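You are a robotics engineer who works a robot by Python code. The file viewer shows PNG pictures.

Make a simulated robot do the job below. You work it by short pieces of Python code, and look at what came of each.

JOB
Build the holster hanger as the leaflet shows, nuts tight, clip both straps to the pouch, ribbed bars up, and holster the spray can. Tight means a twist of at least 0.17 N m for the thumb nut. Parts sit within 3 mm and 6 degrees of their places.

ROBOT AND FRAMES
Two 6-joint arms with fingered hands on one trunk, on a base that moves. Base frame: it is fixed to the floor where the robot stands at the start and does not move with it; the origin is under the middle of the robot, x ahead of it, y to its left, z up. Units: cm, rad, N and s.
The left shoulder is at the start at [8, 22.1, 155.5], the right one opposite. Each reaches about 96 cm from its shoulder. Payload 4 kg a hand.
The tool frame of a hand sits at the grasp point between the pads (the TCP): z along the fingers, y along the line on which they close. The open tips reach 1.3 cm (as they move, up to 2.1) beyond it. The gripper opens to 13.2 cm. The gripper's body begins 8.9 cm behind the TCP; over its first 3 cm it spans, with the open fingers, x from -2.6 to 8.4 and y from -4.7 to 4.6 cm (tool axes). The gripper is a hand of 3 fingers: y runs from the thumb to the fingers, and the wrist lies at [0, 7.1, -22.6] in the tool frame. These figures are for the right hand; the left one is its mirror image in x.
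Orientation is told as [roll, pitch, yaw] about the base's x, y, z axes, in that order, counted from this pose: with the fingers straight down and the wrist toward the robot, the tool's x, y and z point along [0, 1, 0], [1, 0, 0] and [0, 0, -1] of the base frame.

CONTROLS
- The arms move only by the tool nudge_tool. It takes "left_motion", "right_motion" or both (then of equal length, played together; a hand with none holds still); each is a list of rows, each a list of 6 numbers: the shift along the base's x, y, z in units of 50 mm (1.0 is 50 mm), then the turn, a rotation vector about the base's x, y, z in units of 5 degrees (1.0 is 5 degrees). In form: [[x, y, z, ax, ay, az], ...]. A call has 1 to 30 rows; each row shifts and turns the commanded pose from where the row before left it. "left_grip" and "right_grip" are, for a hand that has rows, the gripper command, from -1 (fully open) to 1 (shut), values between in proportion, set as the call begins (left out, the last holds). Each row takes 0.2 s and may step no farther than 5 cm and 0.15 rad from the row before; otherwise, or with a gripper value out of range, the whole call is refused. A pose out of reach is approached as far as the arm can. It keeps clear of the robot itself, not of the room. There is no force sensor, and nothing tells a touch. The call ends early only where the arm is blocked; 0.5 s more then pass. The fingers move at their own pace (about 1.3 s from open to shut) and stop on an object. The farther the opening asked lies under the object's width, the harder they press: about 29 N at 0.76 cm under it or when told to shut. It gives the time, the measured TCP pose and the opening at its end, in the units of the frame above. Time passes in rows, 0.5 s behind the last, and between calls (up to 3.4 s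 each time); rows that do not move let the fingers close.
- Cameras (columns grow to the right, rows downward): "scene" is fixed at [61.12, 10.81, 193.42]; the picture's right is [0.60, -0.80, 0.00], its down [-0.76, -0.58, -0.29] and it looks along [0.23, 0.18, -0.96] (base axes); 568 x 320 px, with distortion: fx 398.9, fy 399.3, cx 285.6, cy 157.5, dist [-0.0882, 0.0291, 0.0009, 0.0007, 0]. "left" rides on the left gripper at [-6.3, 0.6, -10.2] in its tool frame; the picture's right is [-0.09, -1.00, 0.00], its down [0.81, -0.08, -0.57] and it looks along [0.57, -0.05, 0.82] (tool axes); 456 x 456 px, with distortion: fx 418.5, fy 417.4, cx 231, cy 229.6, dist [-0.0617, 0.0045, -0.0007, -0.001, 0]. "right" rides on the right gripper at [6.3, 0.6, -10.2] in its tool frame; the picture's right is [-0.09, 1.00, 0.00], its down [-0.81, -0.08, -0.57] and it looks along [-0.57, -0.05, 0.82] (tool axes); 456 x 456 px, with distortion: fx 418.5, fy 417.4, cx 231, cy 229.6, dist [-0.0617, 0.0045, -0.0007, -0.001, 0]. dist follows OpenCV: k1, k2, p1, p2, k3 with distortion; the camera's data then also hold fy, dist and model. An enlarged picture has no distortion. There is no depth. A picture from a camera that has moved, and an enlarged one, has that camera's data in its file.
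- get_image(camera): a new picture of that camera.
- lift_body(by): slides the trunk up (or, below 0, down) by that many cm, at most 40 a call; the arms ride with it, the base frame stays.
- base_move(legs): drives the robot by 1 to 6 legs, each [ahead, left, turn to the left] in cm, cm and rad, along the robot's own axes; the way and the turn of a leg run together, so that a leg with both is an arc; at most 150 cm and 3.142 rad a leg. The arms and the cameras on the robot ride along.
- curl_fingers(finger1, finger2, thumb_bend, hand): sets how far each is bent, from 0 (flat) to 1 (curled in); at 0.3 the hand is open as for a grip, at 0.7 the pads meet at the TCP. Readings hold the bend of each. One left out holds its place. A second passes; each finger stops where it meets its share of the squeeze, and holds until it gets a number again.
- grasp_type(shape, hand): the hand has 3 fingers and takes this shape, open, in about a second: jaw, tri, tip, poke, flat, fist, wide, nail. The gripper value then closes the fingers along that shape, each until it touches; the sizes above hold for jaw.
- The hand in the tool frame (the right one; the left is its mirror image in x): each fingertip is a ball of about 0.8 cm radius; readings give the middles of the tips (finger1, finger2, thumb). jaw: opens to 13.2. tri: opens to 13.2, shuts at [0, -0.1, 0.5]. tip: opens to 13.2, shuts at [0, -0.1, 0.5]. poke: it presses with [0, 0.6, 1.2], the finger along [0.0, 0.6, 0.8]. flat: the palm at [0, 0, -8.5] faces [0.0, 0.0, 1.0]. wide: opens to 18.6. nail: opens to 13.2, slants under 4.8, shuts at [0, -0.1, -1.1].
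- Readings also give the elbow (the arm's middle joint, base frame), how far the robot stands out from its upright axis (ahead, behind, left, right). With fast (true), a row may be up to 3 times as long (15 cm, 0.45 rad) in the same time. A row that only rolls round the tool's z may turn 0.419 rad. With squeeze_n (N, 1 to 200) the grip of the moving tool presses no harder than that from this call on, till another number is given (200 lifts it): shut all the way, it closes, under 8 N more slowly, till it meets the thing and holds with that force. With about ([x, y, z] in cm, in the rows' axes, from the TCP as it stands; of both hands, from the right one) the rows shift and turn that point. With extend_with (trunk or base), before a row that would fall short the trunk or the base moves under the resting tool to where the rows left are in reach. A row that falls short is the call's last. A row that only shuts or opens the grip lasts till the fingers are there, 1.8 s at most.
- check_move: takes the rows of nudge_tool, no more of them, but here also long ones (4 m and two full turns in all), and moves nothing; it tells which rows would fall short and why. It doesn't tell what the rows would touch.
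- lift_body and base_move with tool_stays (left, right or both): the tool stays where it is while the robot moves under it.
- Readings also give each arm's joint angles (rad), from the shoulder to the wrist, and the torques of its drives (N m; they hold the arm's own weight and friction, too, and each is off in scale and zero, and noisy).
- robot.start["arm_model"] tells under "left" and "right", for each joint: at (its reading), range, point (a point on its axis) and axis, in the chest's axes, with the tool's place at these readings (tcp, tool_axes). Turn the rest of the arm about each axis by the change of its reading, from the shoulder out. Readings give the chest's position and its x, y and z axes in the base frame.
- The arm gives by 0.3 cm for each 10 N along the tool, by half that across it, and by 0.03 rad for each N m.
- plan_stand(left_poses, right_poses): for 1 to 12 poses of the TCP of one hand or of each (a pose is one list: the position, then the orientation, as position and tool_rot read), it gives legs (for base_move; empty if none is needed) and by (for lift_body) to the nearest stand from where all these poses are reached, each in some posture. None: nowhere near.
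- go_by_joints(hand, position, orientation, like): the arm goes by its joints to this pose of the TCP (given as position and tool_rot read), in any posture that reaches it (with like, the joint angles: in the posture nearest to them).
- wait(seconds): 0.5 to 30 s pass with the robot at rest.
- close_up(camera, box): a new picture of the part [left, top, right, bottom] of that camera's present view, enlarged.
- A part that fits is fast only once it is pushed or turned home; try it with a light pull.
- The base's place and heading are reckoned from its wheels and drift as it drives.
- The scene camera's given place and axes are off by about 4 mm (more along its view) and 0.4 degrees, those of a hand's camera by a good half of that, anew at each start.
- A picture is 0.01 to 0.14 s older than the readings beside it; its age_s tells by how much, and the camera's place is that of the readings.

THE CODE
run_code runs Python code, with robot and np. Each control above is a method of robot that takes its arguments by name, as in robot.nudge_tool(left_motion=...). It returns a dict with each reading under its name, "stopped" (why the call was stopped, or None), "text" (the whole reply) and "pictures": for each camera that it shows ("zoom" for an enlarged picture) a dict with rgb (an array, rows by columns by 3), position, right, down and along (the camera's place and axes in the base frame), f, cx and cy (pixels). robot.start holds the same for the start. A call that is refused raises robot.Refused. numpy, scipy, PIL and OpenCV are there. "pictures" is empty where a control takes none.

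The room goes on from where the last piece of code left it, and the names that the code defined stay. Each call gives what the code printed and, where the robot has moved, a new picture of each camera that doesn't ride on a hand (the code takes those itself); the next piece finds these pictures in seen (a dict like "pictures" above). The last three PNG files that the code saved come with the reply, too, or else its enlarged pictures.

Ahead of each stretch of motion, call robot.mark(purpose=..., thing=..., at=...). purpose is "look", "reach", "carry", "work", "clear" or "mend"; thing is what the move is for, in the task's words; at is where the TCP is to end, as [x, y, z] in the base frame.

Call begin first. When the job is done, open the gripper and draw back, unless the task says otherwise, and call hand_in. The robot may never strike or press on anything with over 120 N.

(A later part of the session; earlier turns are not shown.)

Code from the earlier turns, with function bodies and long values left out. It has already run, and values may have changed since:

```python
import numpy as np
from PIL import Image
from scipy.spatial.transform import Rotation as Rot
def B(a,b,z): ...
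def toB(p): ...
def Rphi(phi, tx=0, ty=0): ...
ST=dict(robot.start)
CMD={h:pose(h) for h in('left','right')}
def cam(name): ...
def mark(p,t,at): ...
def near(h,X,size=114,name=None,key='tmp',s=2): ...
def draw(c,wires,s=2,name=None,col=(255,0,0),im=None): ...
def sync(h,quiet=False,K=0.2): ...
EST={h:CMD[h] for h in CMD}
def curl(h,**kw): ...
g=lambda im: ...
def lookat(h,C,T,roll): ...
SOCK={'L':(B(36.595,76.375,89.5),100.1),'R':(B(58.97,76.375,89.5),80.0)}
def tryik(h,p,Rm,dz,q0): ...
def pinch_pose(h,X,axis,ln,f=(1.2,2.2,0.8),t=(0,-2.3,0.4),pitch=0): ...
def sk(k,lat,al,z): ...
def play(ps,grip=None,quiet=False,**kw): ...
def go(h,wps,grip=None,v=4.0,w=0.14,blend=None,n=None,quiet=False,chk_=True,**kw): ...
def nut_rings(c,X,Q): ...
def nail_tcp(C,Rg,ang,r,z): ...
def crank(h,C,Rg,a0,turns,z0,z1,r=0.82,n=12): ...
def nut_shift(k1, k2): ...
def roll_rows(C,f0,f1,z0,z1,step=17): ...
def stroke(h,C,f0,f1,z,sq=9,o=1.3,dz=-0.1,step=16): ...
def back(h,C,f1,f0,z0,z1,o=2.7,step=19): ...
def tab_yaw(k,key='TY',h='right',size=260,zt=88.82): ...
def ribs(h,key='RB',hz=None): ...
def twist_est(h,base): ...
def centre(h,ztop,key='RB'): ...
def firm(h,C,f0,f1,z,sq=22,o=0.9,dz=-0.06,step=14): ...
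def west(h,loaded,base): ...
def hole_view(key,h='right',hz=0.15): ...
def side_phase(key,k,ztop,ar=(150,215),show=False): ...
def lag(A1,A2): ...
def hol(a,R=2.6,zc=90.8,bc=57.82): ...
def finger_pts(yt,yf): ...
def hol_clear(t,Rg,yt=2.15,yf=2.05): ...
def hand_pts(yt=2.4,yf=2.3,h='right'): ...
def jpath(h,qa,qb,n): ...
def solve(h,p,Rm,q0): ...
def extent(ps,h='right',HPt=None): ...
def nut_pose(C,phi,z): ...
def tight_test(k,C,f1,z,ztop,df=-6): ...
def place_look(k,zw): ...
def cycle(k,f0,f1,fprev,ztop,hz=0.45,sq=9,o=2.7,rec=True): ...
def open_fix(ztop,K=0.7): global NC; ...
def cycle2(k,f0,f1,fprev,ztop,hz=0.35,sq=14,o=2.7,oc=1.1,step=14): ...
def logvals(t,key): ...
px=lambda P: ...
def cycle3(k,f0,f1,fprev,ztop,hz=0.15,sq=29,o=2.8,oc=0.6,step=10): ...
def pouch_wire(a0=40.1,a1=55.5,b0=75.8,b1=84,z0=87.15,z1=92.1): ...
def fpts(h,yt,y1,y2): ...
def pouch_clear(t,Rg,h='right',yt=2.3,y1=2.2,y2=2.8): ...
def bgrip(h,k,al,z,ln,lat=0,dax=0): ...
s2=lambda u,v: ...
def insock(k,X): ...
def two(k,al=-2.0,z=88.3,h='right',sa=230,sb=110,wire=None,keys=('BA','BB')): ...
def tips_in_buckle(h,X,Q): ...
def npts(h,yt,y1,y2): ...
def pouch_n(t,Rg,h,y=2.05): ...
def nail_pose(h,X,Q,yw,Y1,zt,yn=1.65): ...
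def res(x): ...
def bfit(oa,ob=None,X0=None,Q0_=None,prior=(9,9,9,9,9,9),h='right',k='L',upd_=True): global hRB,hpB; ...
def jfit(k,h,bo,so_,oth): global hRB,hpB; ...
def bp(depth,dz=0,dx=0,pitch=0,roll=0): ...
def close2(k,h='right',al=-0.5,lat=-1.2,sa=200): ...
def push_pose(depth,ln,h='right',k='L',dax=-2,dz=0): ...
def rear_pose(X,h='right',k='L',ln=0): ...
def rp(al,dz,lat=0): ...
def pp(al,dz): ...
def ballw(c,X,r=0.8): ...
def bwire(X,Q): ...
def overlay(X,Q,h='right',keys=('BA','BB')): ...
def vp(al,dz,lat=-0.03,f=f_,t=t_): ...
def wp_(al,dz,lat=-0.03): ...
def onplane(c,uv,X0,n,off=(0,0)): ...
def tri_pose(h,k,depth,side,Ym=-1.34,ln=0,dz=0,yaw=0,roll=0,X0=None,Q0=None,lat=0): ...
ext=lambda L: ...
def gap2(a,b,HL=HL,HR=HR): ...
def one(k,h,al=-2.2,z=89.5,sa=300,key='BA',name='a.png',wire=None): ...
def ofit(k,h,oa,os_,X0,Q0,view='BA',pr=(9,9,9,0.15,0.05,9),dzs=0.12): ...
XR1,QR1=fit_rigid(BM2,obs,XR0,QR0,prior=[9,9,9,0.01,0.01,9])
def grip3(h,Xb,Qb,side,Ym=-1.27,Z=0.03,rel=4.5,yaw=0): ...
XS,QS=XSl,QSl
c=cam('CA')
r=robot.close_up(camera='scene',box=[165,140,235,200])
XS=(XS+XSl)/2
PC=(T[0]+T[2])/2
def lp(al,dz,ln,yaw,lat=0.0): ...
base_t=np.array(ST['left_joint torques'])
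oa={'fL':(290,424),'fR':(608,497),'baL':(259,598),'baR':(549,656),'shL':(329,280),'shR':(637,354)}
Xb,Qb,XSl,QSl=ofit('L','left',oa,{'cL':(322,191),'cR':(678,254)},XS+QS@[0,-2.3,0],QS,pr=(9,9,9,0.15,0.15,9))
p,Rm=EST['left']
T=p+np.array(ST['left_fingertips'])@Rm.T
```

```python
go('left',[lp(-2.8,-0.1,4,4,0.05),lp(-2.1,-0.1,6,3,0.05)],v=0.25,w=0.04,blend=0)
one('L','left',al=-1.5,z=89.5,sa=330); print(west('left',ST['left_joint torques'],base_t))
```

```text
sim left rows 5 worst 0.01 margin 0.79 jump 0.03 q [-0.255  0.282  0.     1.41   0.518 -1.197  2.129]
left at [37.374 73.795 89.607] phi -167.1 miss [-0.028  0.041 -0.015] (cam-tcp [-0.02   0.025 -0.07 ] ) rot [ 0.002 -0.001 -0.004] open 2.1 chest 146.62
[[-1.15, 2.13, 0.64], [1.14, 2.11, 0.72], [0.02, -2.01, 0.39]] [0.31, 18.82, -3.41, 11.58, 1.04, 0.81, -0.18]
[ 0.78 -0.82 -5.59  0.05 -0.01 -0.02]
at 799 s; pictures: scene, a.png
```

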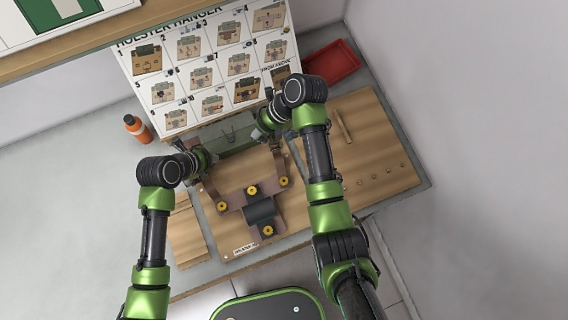

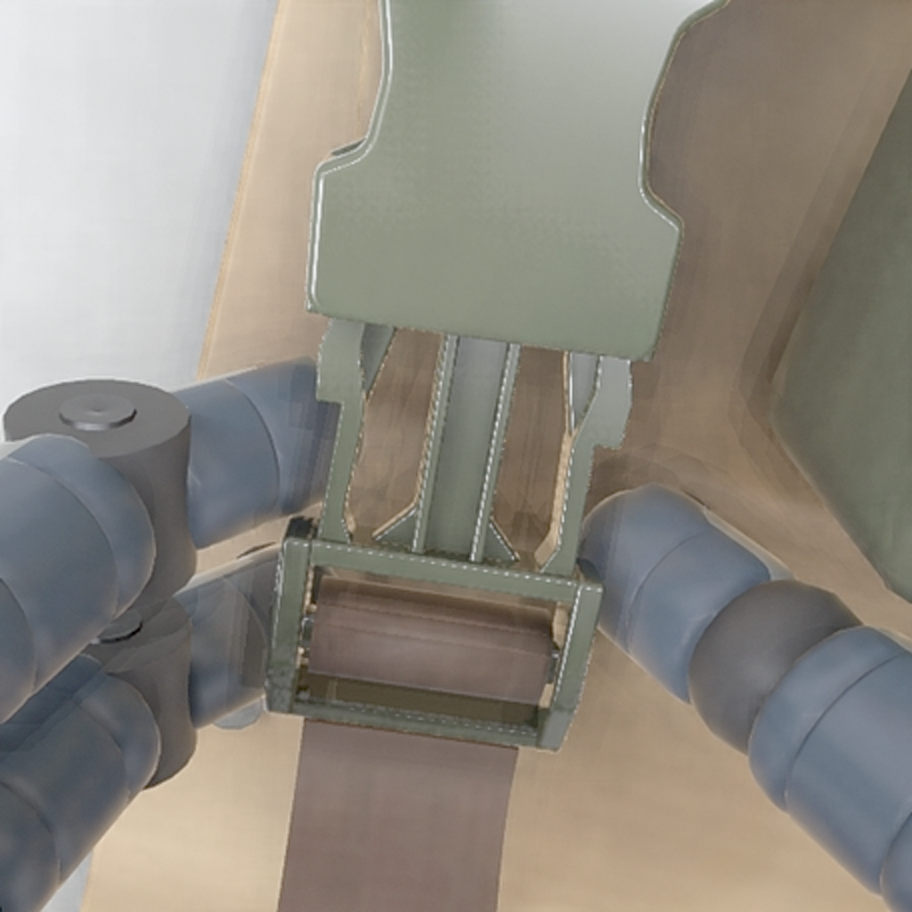

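```python
oa={'fL':(284,539),'fR':(602,586),'baL':(264,711),'baR':(557,751),'shL':(316,398),'shR':(622,448)}
Xb,Qb,XSl,QSl=ofit('L','left',oa,{'cL':(311,308),'cR':(655,356)},XS+QS@[0,-2.3,0.2],QS,pr=(9,9,9,0.15,0.15,9))
p,Rm=EST['left']; T=p+np.array(ST['left_fingertips'])@Rm.T; print(((T-XSl)@QSl).round(2).tolist(),pouch_clear(p,Rm,'left',2.0,2.1,2.1),pouch_clear(p,Rm,'left',2.7,2.7,2.7))
near('left',sk('L',0,-0.3,89.7),150,key='CA'); c=cam('CA'); c['rgb']=g(c['rgb']); draw(c,[],s=2,name='a.png')
Image.open('/workdir/runs/start0/leaf.png').save('b.png'); print(Image.open('b.png').size)
```

```text
res [ 0.9 -1.1  0.1 -0.7  0.1  0.6 -0.4 -0.1 -1.4  0.3  0.7  1.   0.1 -0.  -0.1  0.1] socket [36.61 76.42 89.44]
tip [ 0.05  0.8  -0.07] front [-0.07 -2.36  0.25] rear [-0.15 -4.49  0.47] pitch,roll,yaw [-6.1  1.2 -2.3]
[[-1.84, 0.74, -0.57], [-1.62, -1.47, -1.12], [2.38, -0.1, -0.42]]
[[-1.89, -1.61, -0.36], [-1.76, -3.87, -0.68], [2.3, -2.6, -0.21]] 0.3 0.14
(1232, 866)
at 799 s; pictures: a.png, b.png
```

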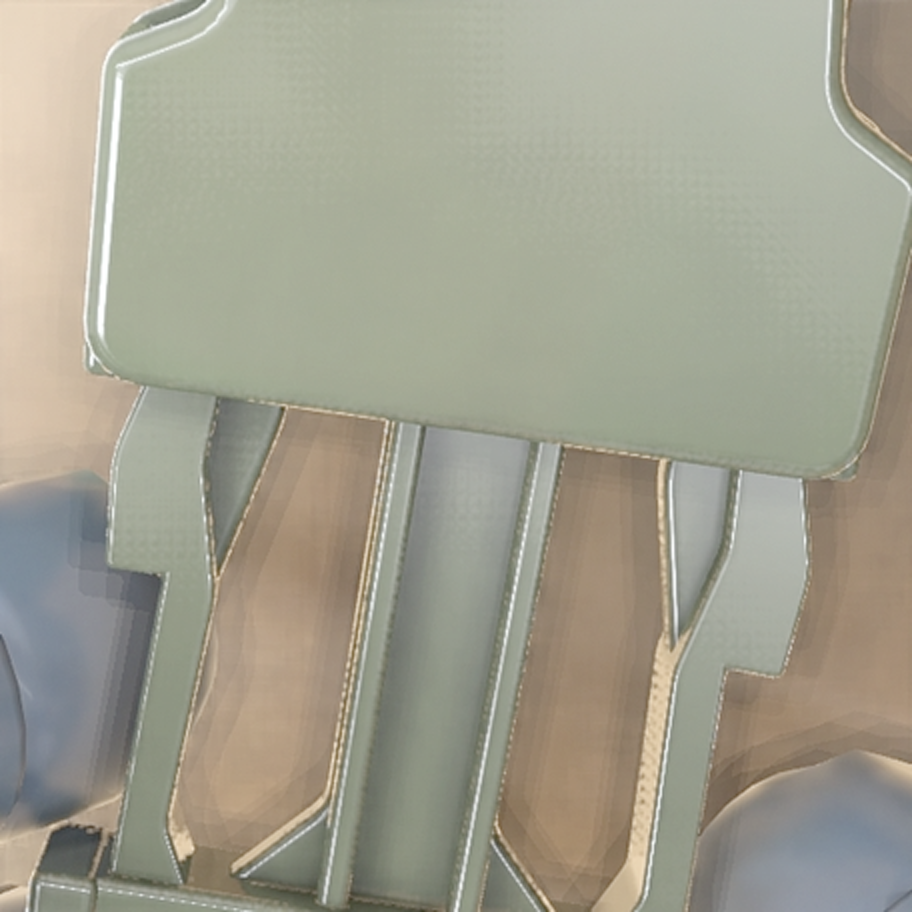

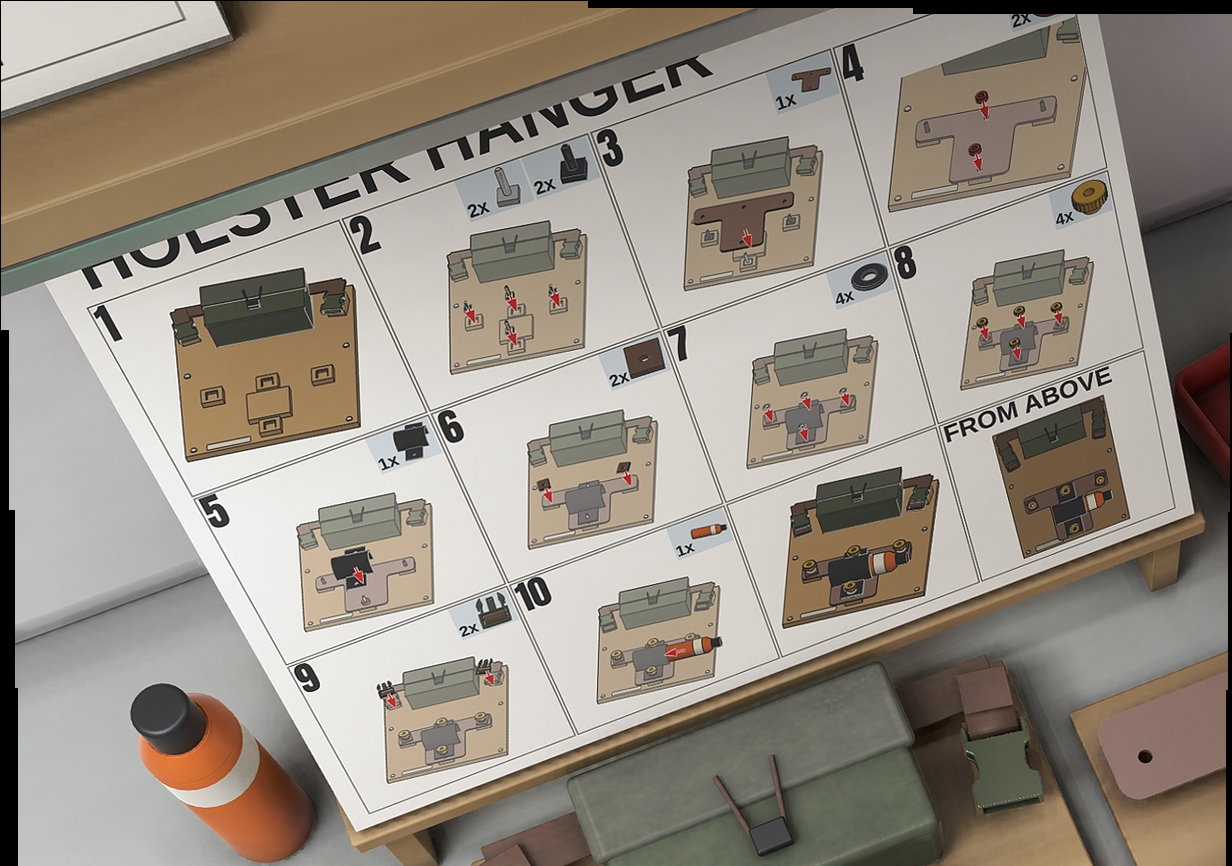

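```python
mark('mend','left buckle',lp(-3.5,0.6,-4,9)[0])
curl('left',finger1=0.58,finger2=0.55,thumb_bend=0.59)
PC=np.array([-0.6,0.0,0.45])
go('left',[lp(-3.45,0.62,-5,9,-0.03)],v=0.6,w=0.07,blend=0)
one('L','left',al=-2.3,z=89.8,sa=330)
```

```text
open 4.34 bend [0.57, 0.55, 0.59] tips [[-1.19, 2.97, 0.55], [1.24, 3.33, 0.56], [-0.02, -2.8, 0.42]]
left at [37.345 72.454 90.545] phi -161.0 miss [-0.001  0.023  0.1  ] (cam-tcp [ 0.038  0.12  -0.03 ] ) rot [-0.003  0.004 -0.001] open 4.34 chest 146.68
[[-1.19, 2.97, 0.55], [1.24, 3.33, 0.56], [-0.02, -2.8, 0.42]] [-0.57, 16.17, -3.07, 9.13, 0.8, 0.15, -0.05]
at 802 s; pictures: scene, a.png
```

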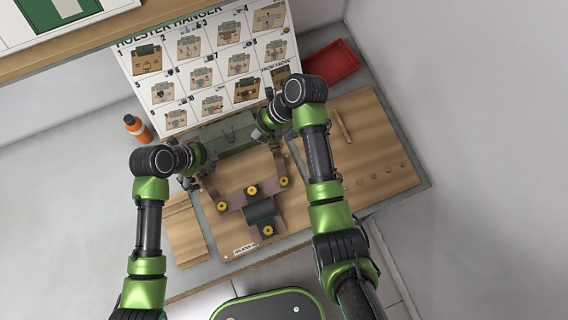

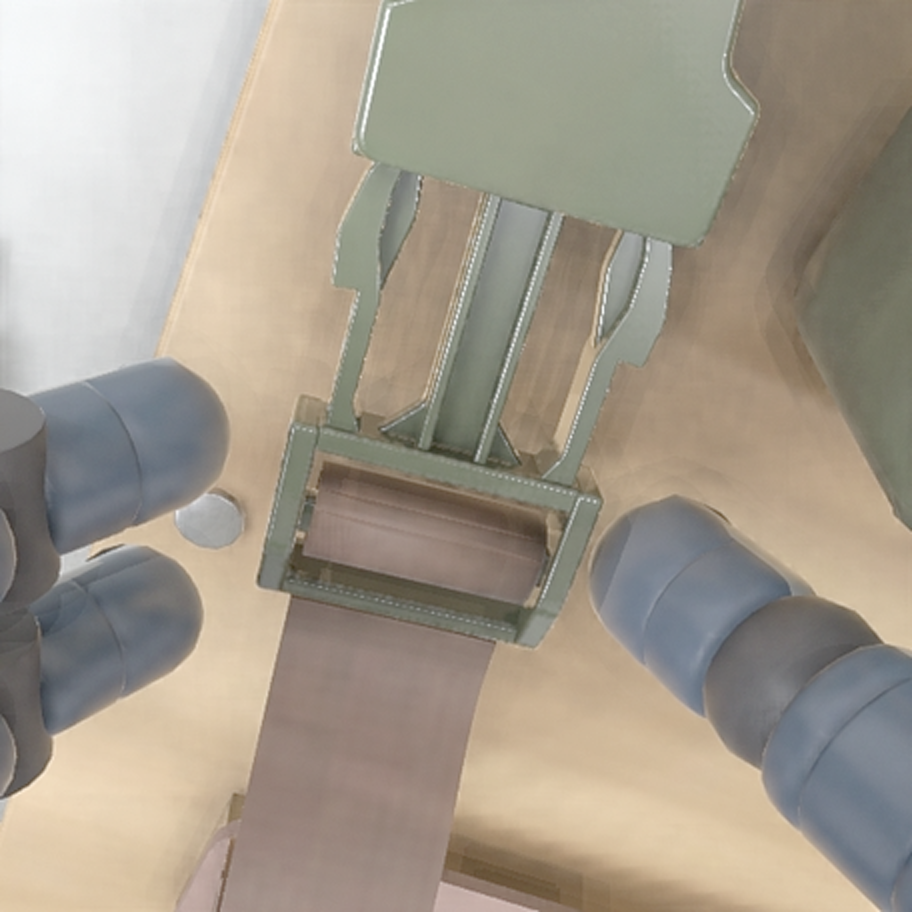

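```python
oa={'fL':(292,423),'fR':(601,500),'baL':(257,586),'baR':(535,648),'shL':(333,285),'shR':(645,368),'fbL':(302,393),'fbR':(591,467)}
Xb,Qb,XSl,QSl=ofit('L','left',oa,{'cL':(357,148),'cR':(704,243)},XS+QS@[0,-2.6,0.3],QS)
p,Rm=EST['left']; T=p+np.array(ST['left_fingertips'])@Rm.T; print(((T-XSl)@QSl).round(2).tolist())
def pred(h,pose,tips,X,Q): return ((pose[0]+np.array(tips)@pose[1].T-X)@Q).round(2).tolist()
print(pred('left',(p,Rm),[[-1.19,2.2,0.5],[1.22,1.3,0.52],[0,-2.3,0.35]],Xb,Qb))
```

```text
res [ 0.6 -0.2  0.6 -0.2 -0.4  0.   0.2  0.7  0.4  0.5 -1.4  0.4 -0.6 -0.6  0.6 -0.7 -0.2 -0.   0.2  0.1] socket [36.59 76.42 89.46]
tip [-0.01  0.46  0.04] front [-0.05 -2.7   0.38] rear [-0.07 -4.83  0.62] pitch,roll,yaw [-6.5 -0.3 -0.6]
[[-3.02, -0.71, 0.04], [-2.97, -3.17, -0.03], [2.87, -0.9, 0.12]]
[[-3.07, -3.38, 0.48], [-3.05, -5.82, 0.69], [2.81, -3.62, 0.61]]
[[-2.26, -0.59, 0.09], [-0.97, -2.81, 0.0], [2.38, -1.01, 0.19]]
at 802 s; pictures: none, as the robot has not moved
```

```python
curl('left',finger1=0.645,thumb_bend=0.645)
T=np.array(ST['left_fingertips']); PC=(T[0]+T[2])/2; XS=(XS+XSl)/2
p,Rm=CMD['left']; print(((p+Rm@PC-XS)@QS).round(2))
go('left',[lp(-3.42,0.08,-1,9,0.02)],v=0.3,w=0.04,blend=0)
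one('L','left',al=-2.3,z=89.8,sa=330)
```

```text
open 2.97 bend [0.59, 0.55, 0.64] tips [[-1.2, 2.48, 0.79], [1.24, 3.33, 0.56], [-0.05, -1.8, 0.42]]
[-0.38 -3.51  0.46]
left at [37.703 72.547 90.124] phi -161.1 miss [-0.143 -0.104 -0.022] (cam-tcp [ 0.287  0.084 -0.168] ) rot [-0.003  0.006 -0.002] open 2.97 chest 146.68
[[-1.13, 2.55, 0.72], [1.24, 3.33, 0.56], [-0.02, -1.74, 0.31]] [0.11, 17.12, -2.9, 9.59, 0.47, 0.9, -0.29]
at 804 s; pictures: scene, a.png
```

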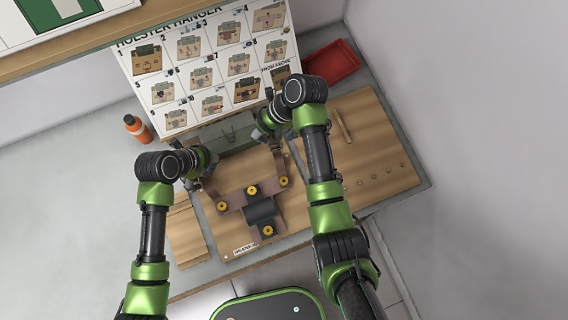

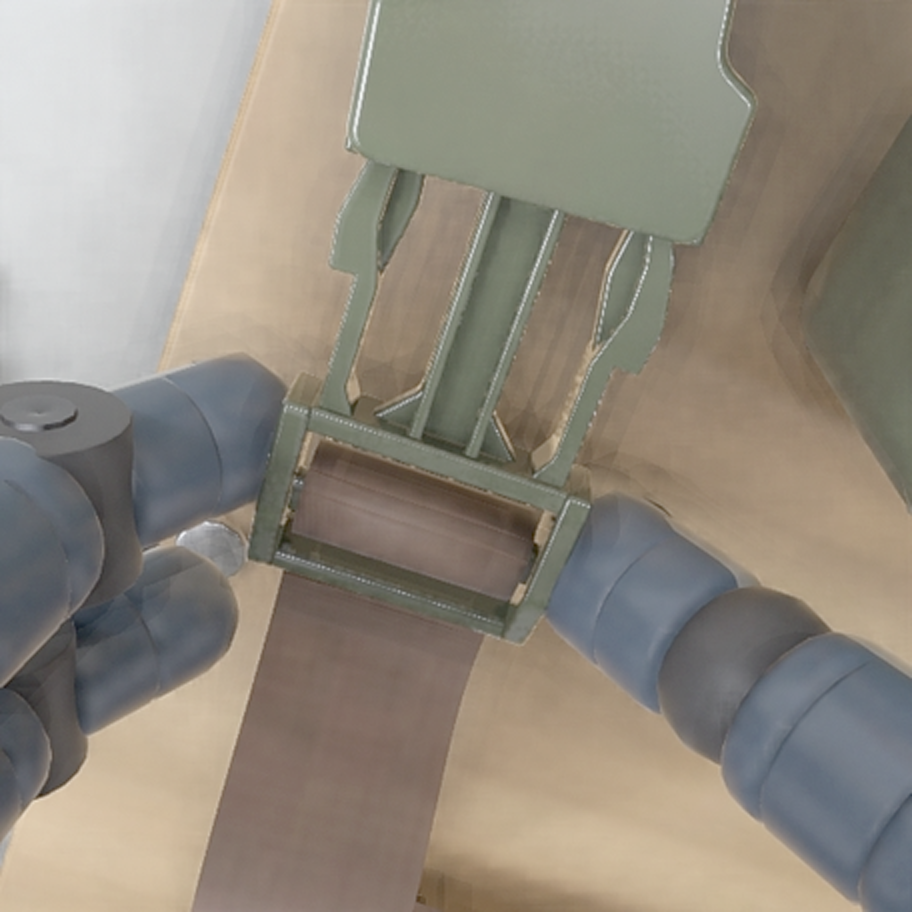

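```python
oa={'fL':(284,403),'fR':(591,506),'baL':(248,558),'baR':(521,645),'shL':(329,267),'shR':(642,374),'fbL':(301,371),'fbR':(589,470)}
Xb,Qb,XSl,QSl=ofit('L','left',oa,{'cL':(349,146),'cR':(703,241)},XS+QS@[0,-2.6,0.0],QS,pr=(9,9,9,0.15,0.15,9))
p,Rm=EST['left']; T=p+np.array(ST['left_fingertips'])@Rm.T; print(((T-XSl)@QSl).round(2).tolist())
print(pred('left',(p,Rm),[[1.22,y,0.52] for y in(2.2,1.8,1.4)],Xb,Qb))
```

```text
res [ 0.5 -0.7  0.5 -0.9 -1.   0.7  0.2  0.8  0.6  0.7 -1.8  1.1  0.  -0.7  1.  -1.1 -0.3 -0.2  0.3  0.3] socket [36.59 76.45 89.47]
tip [0.07 0.52 0.13] front [-0.13 -2.65  0.07] rear [-0.27 -4.79  0.05] pitch,roll,yaw [ 0.6 -4.2 -3.7]
[[-2.12, -0.81, 0.03], [-2.35, -3.29, 0.28], [2.33, -0.95, 0.09]]
[[-2.29, -3.32, -0.07], [-2.7, -5.78, 0.14], [2.12, -3.75, 0.33]]
[[-1.25, -3.02, 0.23], [-0.86, -2.94, 0.19], [-0.47, -2.85, 0.16]]
at 804 s; pictures: none, as the robot has not moved
```

```python
curl('left',finger2=0.635)
mark('work','left buckle',lp(-1.0,0,10,2)[0])
base_t=np.array(ST['left_joint torques'])
T=np.array(ST['left_fingertips']); PC=(T[0]+T[2])/2
go('left',[lp(-2.95,0.08,0,8,0.12)],v=0.25,w=0.04,blend=0)
one('L','left',al=-2.1,z=89.6,sa=330); print(west('left',ST['left_joint torques'],base_t))
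```

```text
open 2.78 bend [0.62, 0.62, 0.63] tips [[-1.17, 1.93, 0.59], [1.18, 2.14, 0.49], [-0.05, -2.09, 0.36]]
left at [37.346 72.889 89.966] phi -162.1 miss [ 0.051 -0.114 -0.11 ] (cam-tcp [-0.033  0.021 -0.004] ) rot [ 0.001  0.002 -0.001] open 2.85 chest 146.68
[[-1.23, 1.99, 0.69], [1.15, 1.98, 0.58], [-0.07, -2.15, 0.38]] [0.48, 17.98, -3.17, 9.4, 0.61, 0.9, -0.29]
[-2.39 -0.81  0.85  0.04  0.05  0.11]
at 807 s; pictures: scene, a.png
```

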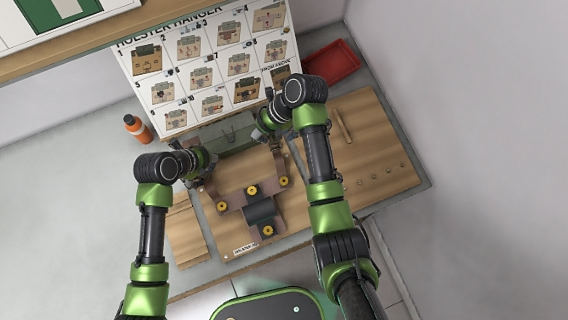

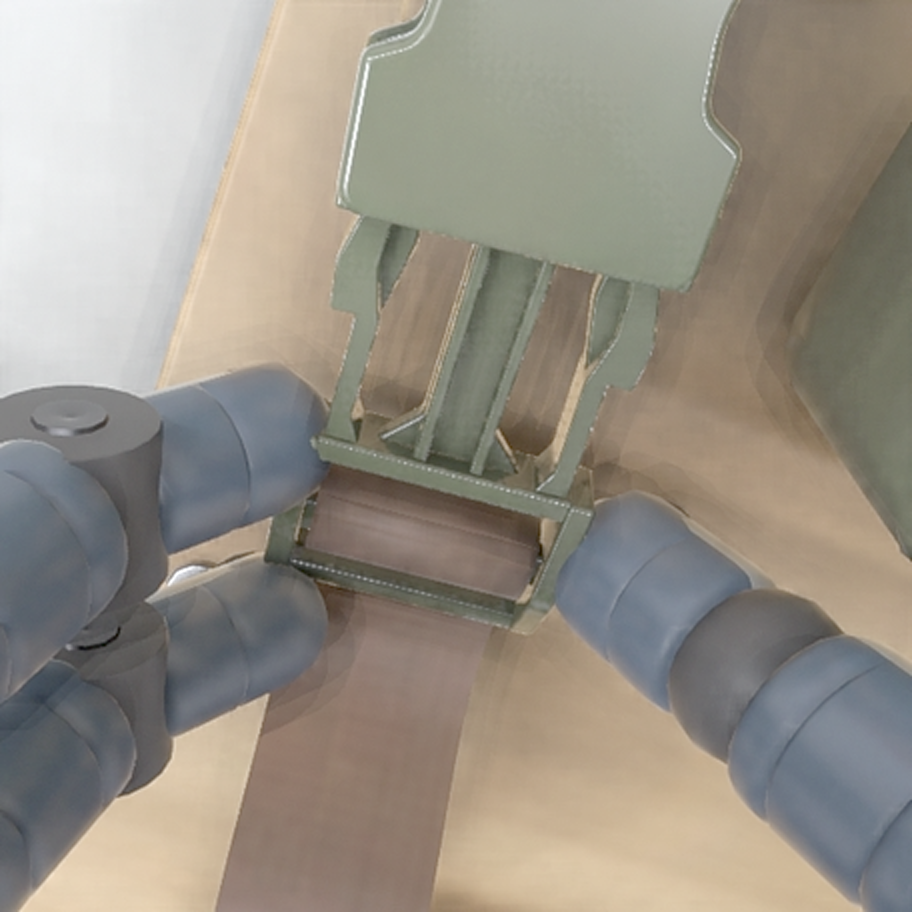

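```python
oa={'fR':(594,511),'baL':(265,561),'baR':(532,636),'shL':(331,306),'shR':(634,389),'fbR':(592,467),'rtL':(331,440),'rtR':(566,501)}
Xb,Qb,XSl,QSl=ofit('L','left',oa,{'cL':(340,203),'cR':(692,288)},XS+QS@[0,-2.4,-0.2],QS,pr=(9,9,9,0.3,0.15,9))
p,Rm=EST['left']; T=p+np.array(ST['left_fingertips'])@Rm.T; print(((T-XSl)@QSl).round(2).tolist())
near('left',sk('L',0,-3.6,89.3),190,key='CA'); c=cam('CA'); c['rgb']=g(c['rgb']); draw(c,[ballw(c,x) for x in T]+bwire(Xb,Qb),s=2,name='a.png'); draw(c,[],s=2,name='b.png');
```

```text
res [ 0.1 -0.1  1.   2.7 -0.1 -0.7  0.4  0.7  0.5  2.3  0.4  0.2 -1.6 -3.4 -0.5 -1.9  0.1 -0.2 -0.1  0.2] socket [36.58 76.48 89.53]
tip [0.06 0.64 0.04] front [-0.02 -2.5  -0.45] rear [-0.08 -4.61 -0.76] pitch,roll,yaw [ 8.5 -2.8 -2. ]
[[-1.98, -0.25, 0.34], [-1.56, -2.55, 0.77], [2.3, -0.67, 0.49]]
[[-2.03, -2.73, -0.25], [-1.69, -5.08, -0.14], [2.23, -3.31, 0.05]]
at 807 s; pictures: a.png, b.png
```

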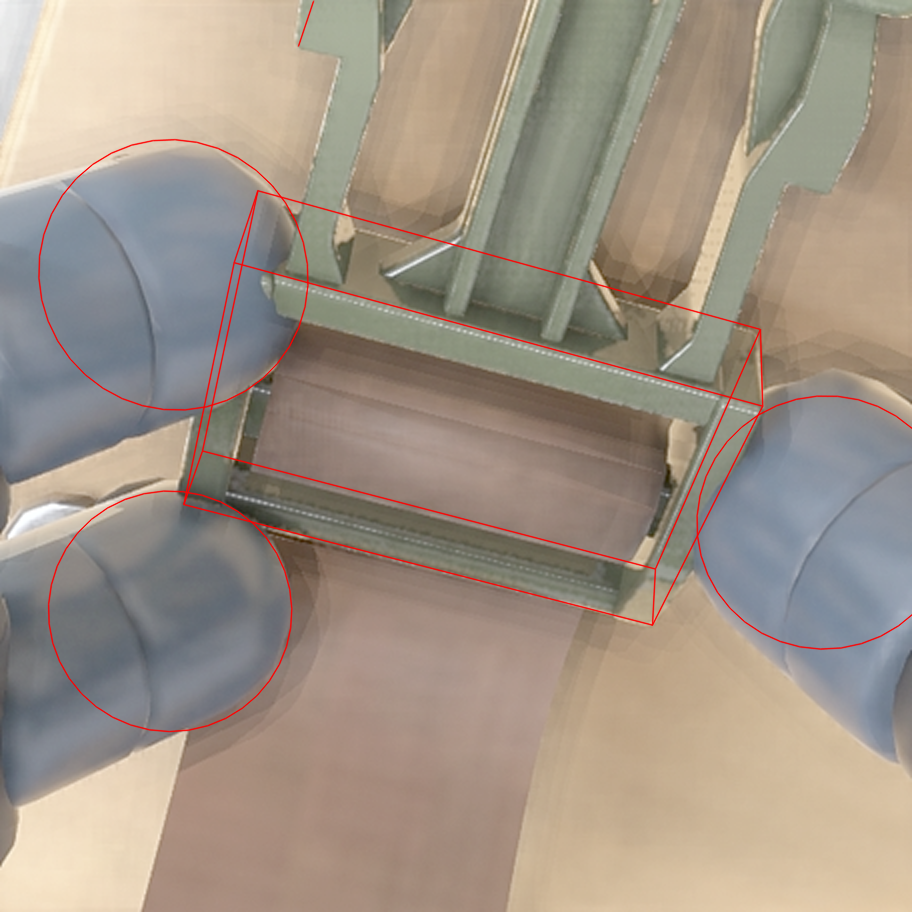

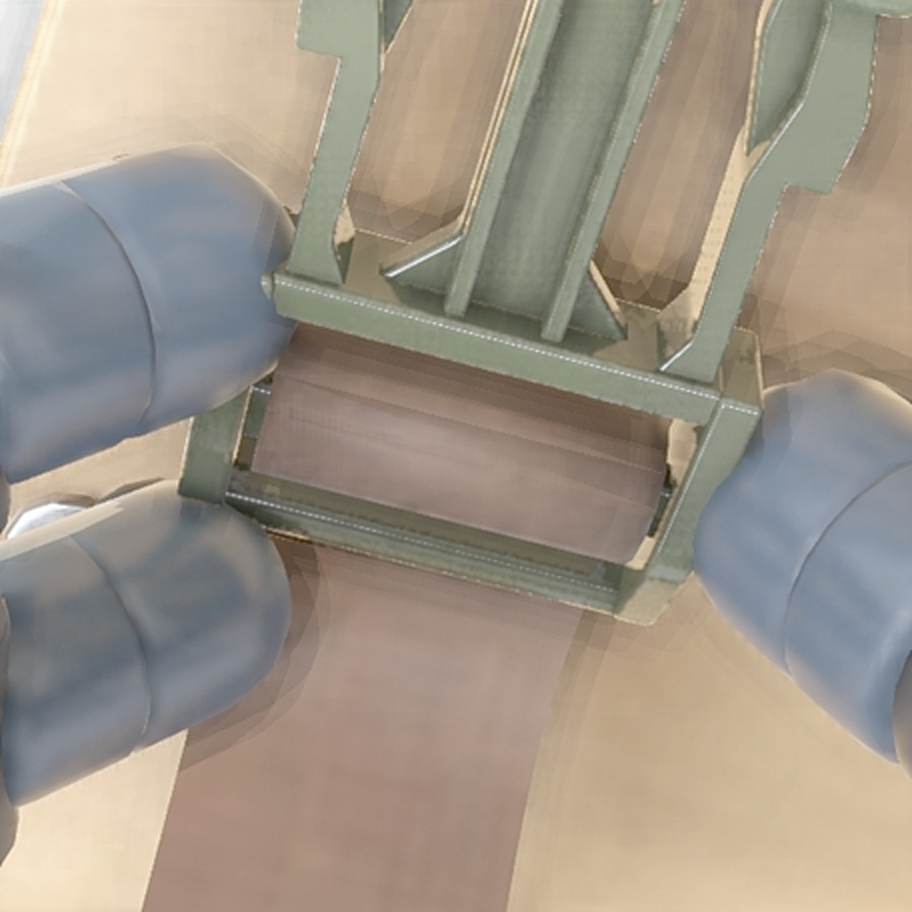

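```python
def vq(al,dz,lat=0.0,f=(1.2,1.92,0.52),t=(0,-1.92,0.42),h='left',k='L'): return pinch_pose(h,XS+QS@np.array([lat,al,dz]),SOCK[k][1],0,f=f,t=t)
print(pouch_clear(*vq(-2.4,0.2),'left',2.2,3.6,2.2),toB(vq(-2.4,0.2)[1][:,1]))
mark('mend','left buckle',vq(-5.45,0.6)[0])
p,Rg=CMD['left']
go('left',[(p+[0,0,0.95],Rg)],v=0.5,blend=0)
curl('left',finger1=0.54,finger2=0.585,thumb_bend=0.585)
go('left',[vq(-5.45,0.62,-0.03)],v=0.7,w=0.12,blend=0)
one('L','left',al=-2.6,z=89.8,sa=330)
```

```text
0.58 [-0.992  0.126  0.024]
left at [37.326 72.896 90.899] phi -162.0 miss [-0.103  0.036 -0.085] (cam-tcp [ 0.022  0.031 -0.017] ) rot [-0.001  0.002 -0.   ] open 2.83 chest 146.68
open 4.91 bend [0.54, 0.58, 0.58] tips [[-1.17, 3.41, 0.49], [1.24, 2.78, 0.59], [0.02, -2.95, 0.37]]
left at [37.617 71.66  90.503] phi 172.5 miss [ 0.059  0.165 -0.079] (cam-tcp [0.065 0.157 0.079] ) rot [-0.002 -0.003 -0.003] open 4.89 chest 146.68
[[-1.17, 3.41, 0.49], [1.24, 2.78, 0.59], [0.02, -2.95, 0.37]] [-0.56, 17.24, -3.03, 8.83, 0.8, 0.07, -0.12]
at 811 s; pictures: scene, a.png
```

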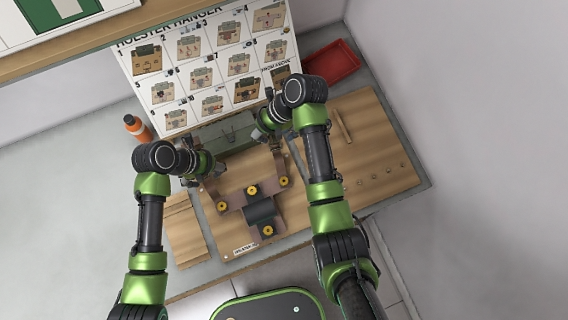

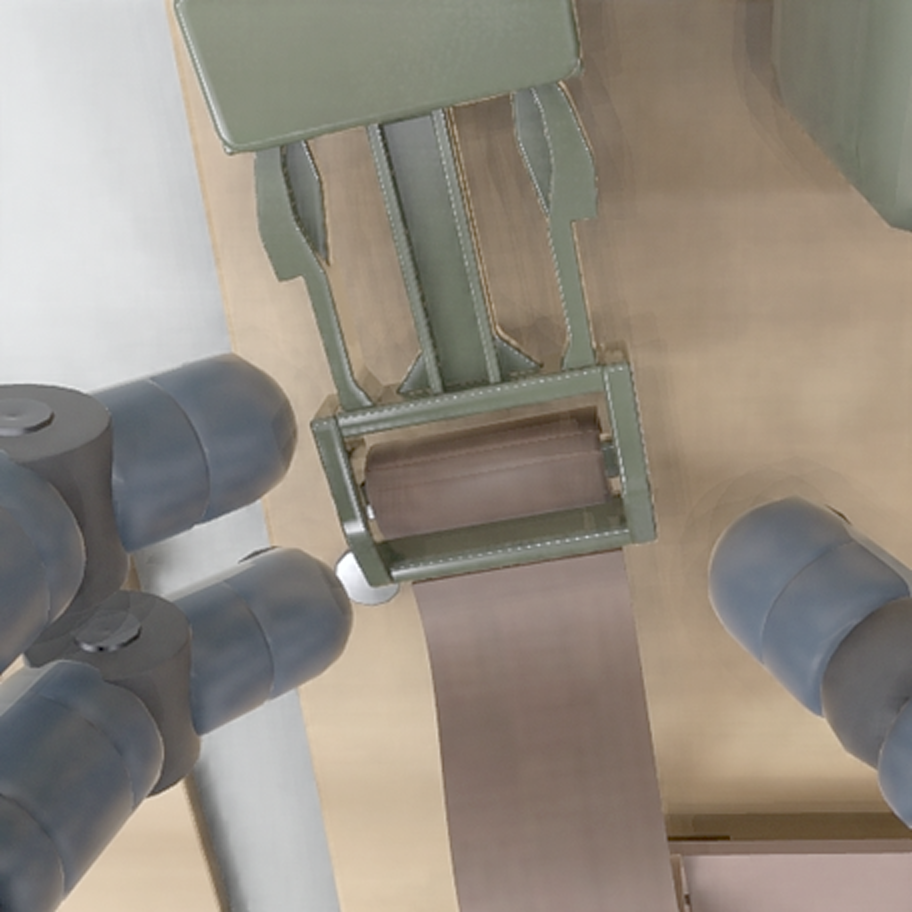

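```python
oa={'fL':(312,421),'fR':(629,365),'baL':(372,587),'baR':(656,540),'shL':(277,282),'shR':(596,217),'fbL':(331,394)}
Xb,Qb,XSl,QSl=ofit('L','left',oa,{'cL':(228,151),'cR':(582,70)},XS+QS@[0,-2.6,0.2],QS)
p,Rm=EST['left']; T=p+np.array(ST['left_fingertips'])@Rm.T; print(((T-XSl)@QSl).round(2).tolist())
print(pred('left',(p,Rm),[[1.22,1.92,0.52],[0,-1.92,0.42]],Xb,Qb))
```

```text
res [ 0.1  0.4 -0.3 -0.6  0.  -0.3  0.8  0.6  1.3  0.  -0.6  0.2 -1.4 -0.6 -0.2  0.2  0.2 -0.2] socket [36.58 76.31 89.47]
tip [-0.02  0.51  0.07] front [-0.02 -2.67  0.21] rear [-0.03 -4.8   0.31] pitch,roll,yaw [-2.9 -1.1 -0.1]
[[-2.67, 0.02, 0.45], [-2.79, -2.46, 0.24], [3.04, -3.01, 0.19]]
[[-2.7, -2.62, 0.61], [-2.83, -5.11, 0.52], [3.01, -5.66, 0.6]]
[[-1.96, -2.7, 0.26], [2.06, -2.68, 0.19]]
at 811 s; pictures: none, as the robot has not moved
```

```python
curl('left',finger1=0.515,finger2=0.641,thumb_bend=0.641)
T=np.array(ST['left_fingertips']); print(np.linalg.norm(T[1]-T[2])/2)
one('L','left',al=-2.6,z=89.8,sa=330)
```

```text
open 4.31 bend [0.51, 0.65, 0.65] tips [[-1.18, 3.89, 0.48], [1.22, 1.7, 0.43], [0.01, -1.73, 0.38]]
1.8187564432875556
[[-1.18, 3.89, 0.48], [1.22, 1.7, 0.43], [0.01, -1.73, 0.38]] [0.42, 18.2, -3.0, 9.14, 0.49, 0.26, -0.12]
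at 812 s; pictures: scene, a.png
```

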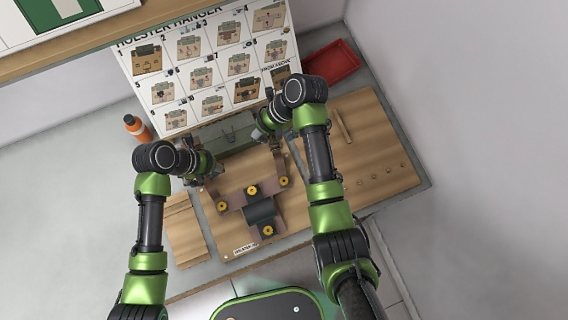

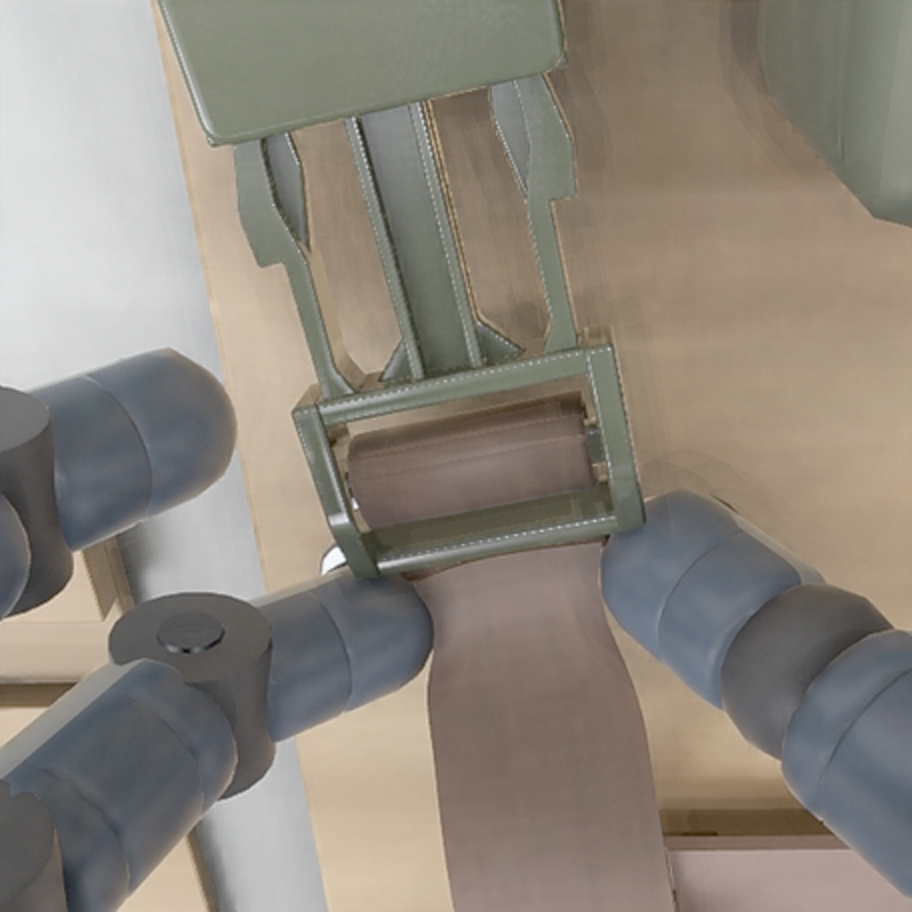

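```python
oa={'fL':(292,411),'fR':(613,344),'baL':(357,579),'baR':(645,526),'shL':(259,268),'shR':(575,196),'fbL':(312,384)}
Xb,Qb,XSl,QSl=ofit('L','left',oa,{'cL':(212,144),'cR':(567,62)},Xb,Qb)
p,Rm=EST['left']; T=p+np.array(ST['left_fingertips'])@Rm.T; print(((T-XSl)@QSl).round(2).tolist(),toB(XS))
```

```text
res [ 1.1 -0.3 -0.6  0.1  0.3  0.1  0.1  0.4 -0.1  0.1  0.  -0.2 -0.9 -0.3 -0.1  0.1  0.2 -0.1] socket [36.54 76.37 89.45]
tip [-0.07  0.61  0.02] front [-0.03 -2.56  0.23] rear [ 0.01 -4.7   0.38] pitch,roll,yaw [-4.1 -0.3  0.9]
[[-3.1, 0.05, 0.43], [-1.78, -2.91, 0.24], [1.86, -2.84, 0.19]]
[[-3.13, -2.53, 0.64], [-1.76, -5.48, 0.67], [1.88, -5.35, 0.64]] [36.582 76.399 89.433]
at 812 s; pictures: none, as the robot has not moved
```

```python
p,Rg=CMD['left']; u=QS[:,1]; tgt=p+2.88*u+[0,0,-0.42]-0.04*QS[:,0]
print(pouch_clear(tgt,Rg,'left',1.9,3.9,1.9))
mark('work','left buckle',tgt)
base_t=np.array(ST['left_joint torques'])
play({'left':[(tgt,Rg)]},quiet=True); sync('left',K=0)
one('L','left',al=-0.2,z=89.6,sa=400); print(west('left',ST['left_joint torques'],base_t))
```

```text
0.74
left at [37.067 74.487 90.083] phi 172.5 miss [ 0.025 -0.22  -0.222] (cam-tcp [ 0.193  0.119 -0.058] ) rot [-0.008 -0.002 -0.002] open 4.52 chest 146.56
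[[-1.18, 3.89, 0.48], [1.22, 1.7, 0.43], [-0.03, -2.0, 0.38]] [2.99, 22.31, -3.06, 10.21, -0.31, 1.41, -0.52]
[-5.76  2.37 -1.31 -0.    0.02 -0.13]
at 813 s; pictures: scene, a.png
```

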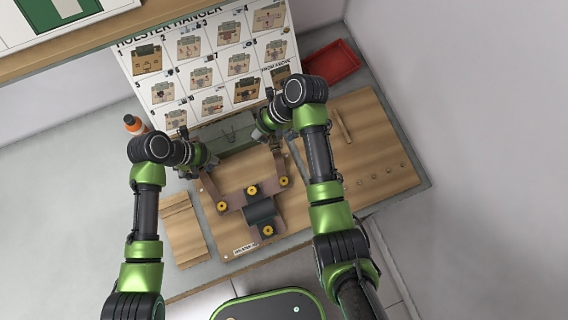

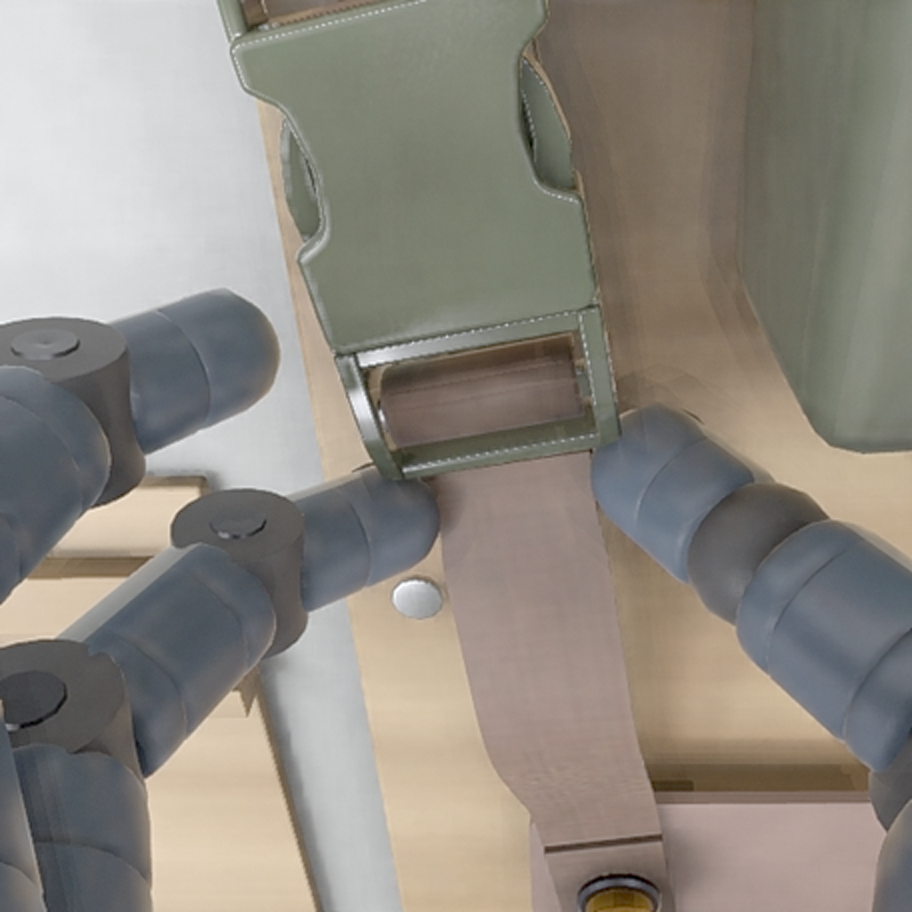

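```python
near('left',sk('L',0,1.2,89.7),190,key='CA'); c=cam('CA'); c['rgb']=g(c['rgb']); draw(c,[],s=2,name='a.png');
```

```text
at 813 s; pictures: a.png
```

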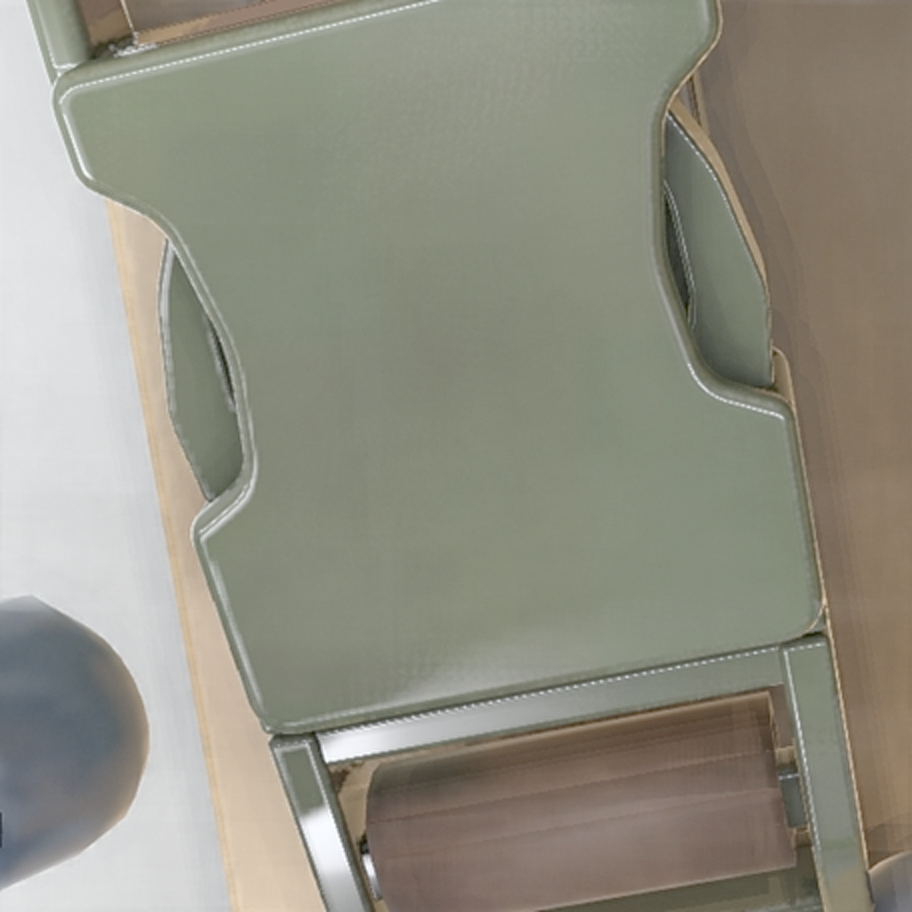

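```python
XR1[2]=87.5
for yw in(0,-3,-5):
    t,Rg=nail_pose('right',XR1,QR1,yw,0.13,87.5); print(yw,toB(t),pouch_n(t,Rg,'right',2.55),pouch_n(t,Rg,'right',1.9),pouch_n(t+[0,0,2],Rg,'right',2.55),[((t+Rg@np.array(v)-XR1)@QR1)[:2].round(2) for v in([1.22,1.55,0],[-1.22,1.55,0],[0,-1.55,0])])
for C in((20,61.5,104.5),(24,63,103)):
    o=lookat('left',B(*C),B(57.4,76.3,89.5),57.8); print(toB(o[0]),toB(o[1][:,2]),toB(o[1][:,1]),tryik('left',o[0],o[1],0,np.array([0.031,-0.417,0,2.046,1.223,-0.358,1.915])))
```

```text
0 [58.159 73.593 87.5  ] -0.09 0.03 0.44 [array([1.55, 0.13]), array([ 1.55, -2.31]), array([-1.55, -1.09])]
-3 [58.176 73.504 87.5  ] 0.35 0.43 0.76 [array([1.52, 0.12]), array([ 1.64, -2.31]), array([-1.52, -1.26])]
-5 [58.187 73.447 87.5  ] 0.64 0.69 0.96 [array([1.49, 0.12]), array([ 1.7 , -2.31]), array([-1.49, -1.36])]
[30.106 66.132 99.972] [ 0.434  0.695 -0.573] [-0.163 -0.565 -0.809] (array([-0.22, -0.43,  0.  ,  2.  ,  2.52, -0.1 ,  0.76]), np.float64(0.0))
[34.086 67.65  98.447] [ 0.431  0.696 -0.574] [-0.163 -0.566 -0.808] (array([-0.34, -0.34,  0.  ,  1.89,  0.64,  0.12,  2.63]), np.float64(0.0))
at 813 s; pictures: none, as the robot has not moved
```

```python
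qn=np.array(ST['left_joint angles']); print(qn)
am=robot.start['arm_model']['left']; print([j['range'] for j in am['joints']] if isinstance(am,dict) and 'joints' in am else am)
for roll in(0,15,30,45):
    o=lookat('left',B(22,62.3,104.5),B(57.4,76.3,89.5),roll); print(roll,toB(o[0]),toB(o[1][:,2]),toB(o[1][:,1]))
    for q0 in([-0.2,-0.4,0,2,0.6,-0.6,2.5],[-0.2,-0.4,0,2,-0.6,-0.6,-2.5],[-0.2,-0.4,0,2,2.5,-0.6,0.5],[-0.2,-0.4,0,2,-0.6,0.6,2.5],[-0.2,-0.4,0,2,-2.5,0.6,0.5]):
        print('   ',tryik('left',o[0],o[1],0,np.array(q0)))
```

```text
[-0.204  0.412  0.     1.241  0.658 -1.485  1.831]
{'at': [0.0, 0.64787, 0.0, 1.17373, 0.0, -2.01673, 0.00017], 'range': [[-1.8675, 1.8675], [-1.15192, 2.16421], [0.0, 0.0], [0.03491, 2.56563], [-2.86234, 2.86234], [-2.00713, 2.00713], [-3.00197, 3.00197]], 'point': [[7.34, 21.99, 10.42], [7.38, 22.0, 0.06], [14.21, 22.0, -8.89], [33.15, 22.01, -27.45], [44.69, 22.01, -28.37], [67.2, 22.01, -22.51], [65.87, 22.01, -29.38]], 'axis': [[-0.004, -0.0005, 1.0], [0.0, -1.0, -0.0005], [0.0, 0.0, 0.0], [0.0, -1.0, -0.0005], [-0.9677, 0.0001, -0.2519], [0.0, -1.0, -0.0005], [0.1901, -0.0005, 0.9818]], 'slides': [False, False, False, False, False, False, False], 'tcp': [71.97, 22.02, -45.67], 'tool_axes': [[-0.0001, 1.0, 0.0006], [0.8743, -0.0001, 0.4854], [0.4854, 0.0006, -0.8743]]}
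0 [32.13  66.313 99.463] [ 0.511  0.202 -0.835] [ 0.293 -0.955 -0.052]
    (array([-0.19, -0.05,  0.  ,  2.1 , -0.1 , -1.14,  3.  ]), np.float64(22.19))
    (array([-0.21, -0.15,  0.  ,  2.09, -0.12, -1.03, -2.23]), np.float64(0.0))
    (array([-0.21, -0.15,  0.  ,  2.1 ,  2.86,  1.04,  0.9 ]), np.float64(4.76))
    (array([-0.21, -0.15,  0.  ,  2.1 ,  2.86,  1.04,  0.9 ]), np.float64(4.76))
    (array([-0.19, -0.15,  0.  ,  2.14, -2.86,  1.07,  0.88]), np.float64(11.57))
15 [32.073 66.482 99.486] [ 0.463  0.343 -0.817] [ 0.186 -0.939 -0.289]
    (array([-0.25, -0.16,  0.  ,  2.15, -0.2 , -0.89,  3.  ]), np.float64(20.45))
    (array([-0.26, -0.23,  0.  ,  2.11, -0.22, -0.78, -2.31]), np.float64(0.0))
    (array([-0.26, -0.23,  0.  ,  2.11,  2.86,  0.78,  0.83]), np.float64(1.58))
    (array([-0.26, -0.23,  0.  ,  2.11,  2.86,  0.78,  0.83]), np.float64(1.58))
    (array([-0.23, -0.24,  0.  ,  2.17, -2.86,  0.83,  0.77]), np.float64(13.32))
30 [32.036 66.647 99.552] [ 0.432  0.48  -0.763] [ 0.064 -0.861 -0.505]
    (array([-0.3 , -0.26,  0.  ,  2.15, -0.31, -0.61,  3.  ]), np.float64(19.2))
    (array([-0.29, -0.3 ,  0.  ,  2.09, -0.34, -0.5 , -2.37]), np.float64(0.0))
    (array([-0.29, -0.3 ,  0.  ,  2.09,  2.8 ,  0.5 ,  0.77]), np.float64(0.0))
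    (array([-0.29, -0.3 ,  0.  ,  2.09,  2.8 ,  0.5 ,  0.77]), np.float64(0.0))
    (array([-0.25, -0.31,  0.  ,  2.16, -2.86,  0.55,  0.67]), np.float64(14.1))
45 [32.021 66.794 99.655] [ 0.419  0.603 -0.678] [-0.066 -0.725 -0.686]
    (array([-0.34, -0.34,  0.  ,  2.12, -0.47, -0.32,  3.  ]), np.float64(19.22))
    (array([-0.3 , -0.36,  0.  ,  2.04, -0.51, -0.22, -2.36]), np.float64(0.0))
    (array([-0.3 , -0.36,  0.  ,  2.04,  2.63,  0.22,  0.78]), np.float64(0.0))
    (array([-0.3 , -0.36,  0.  ,  2.04,  2.63,  0.22,  0.78]), np.float64(0.0))
    (array([-0.26, -0.36,  0.  ,  2.1 , -2.86,  0.25,  0.55]), np.float64(13.55))
at 813 s; pictures: none, as the robot has not moved
```

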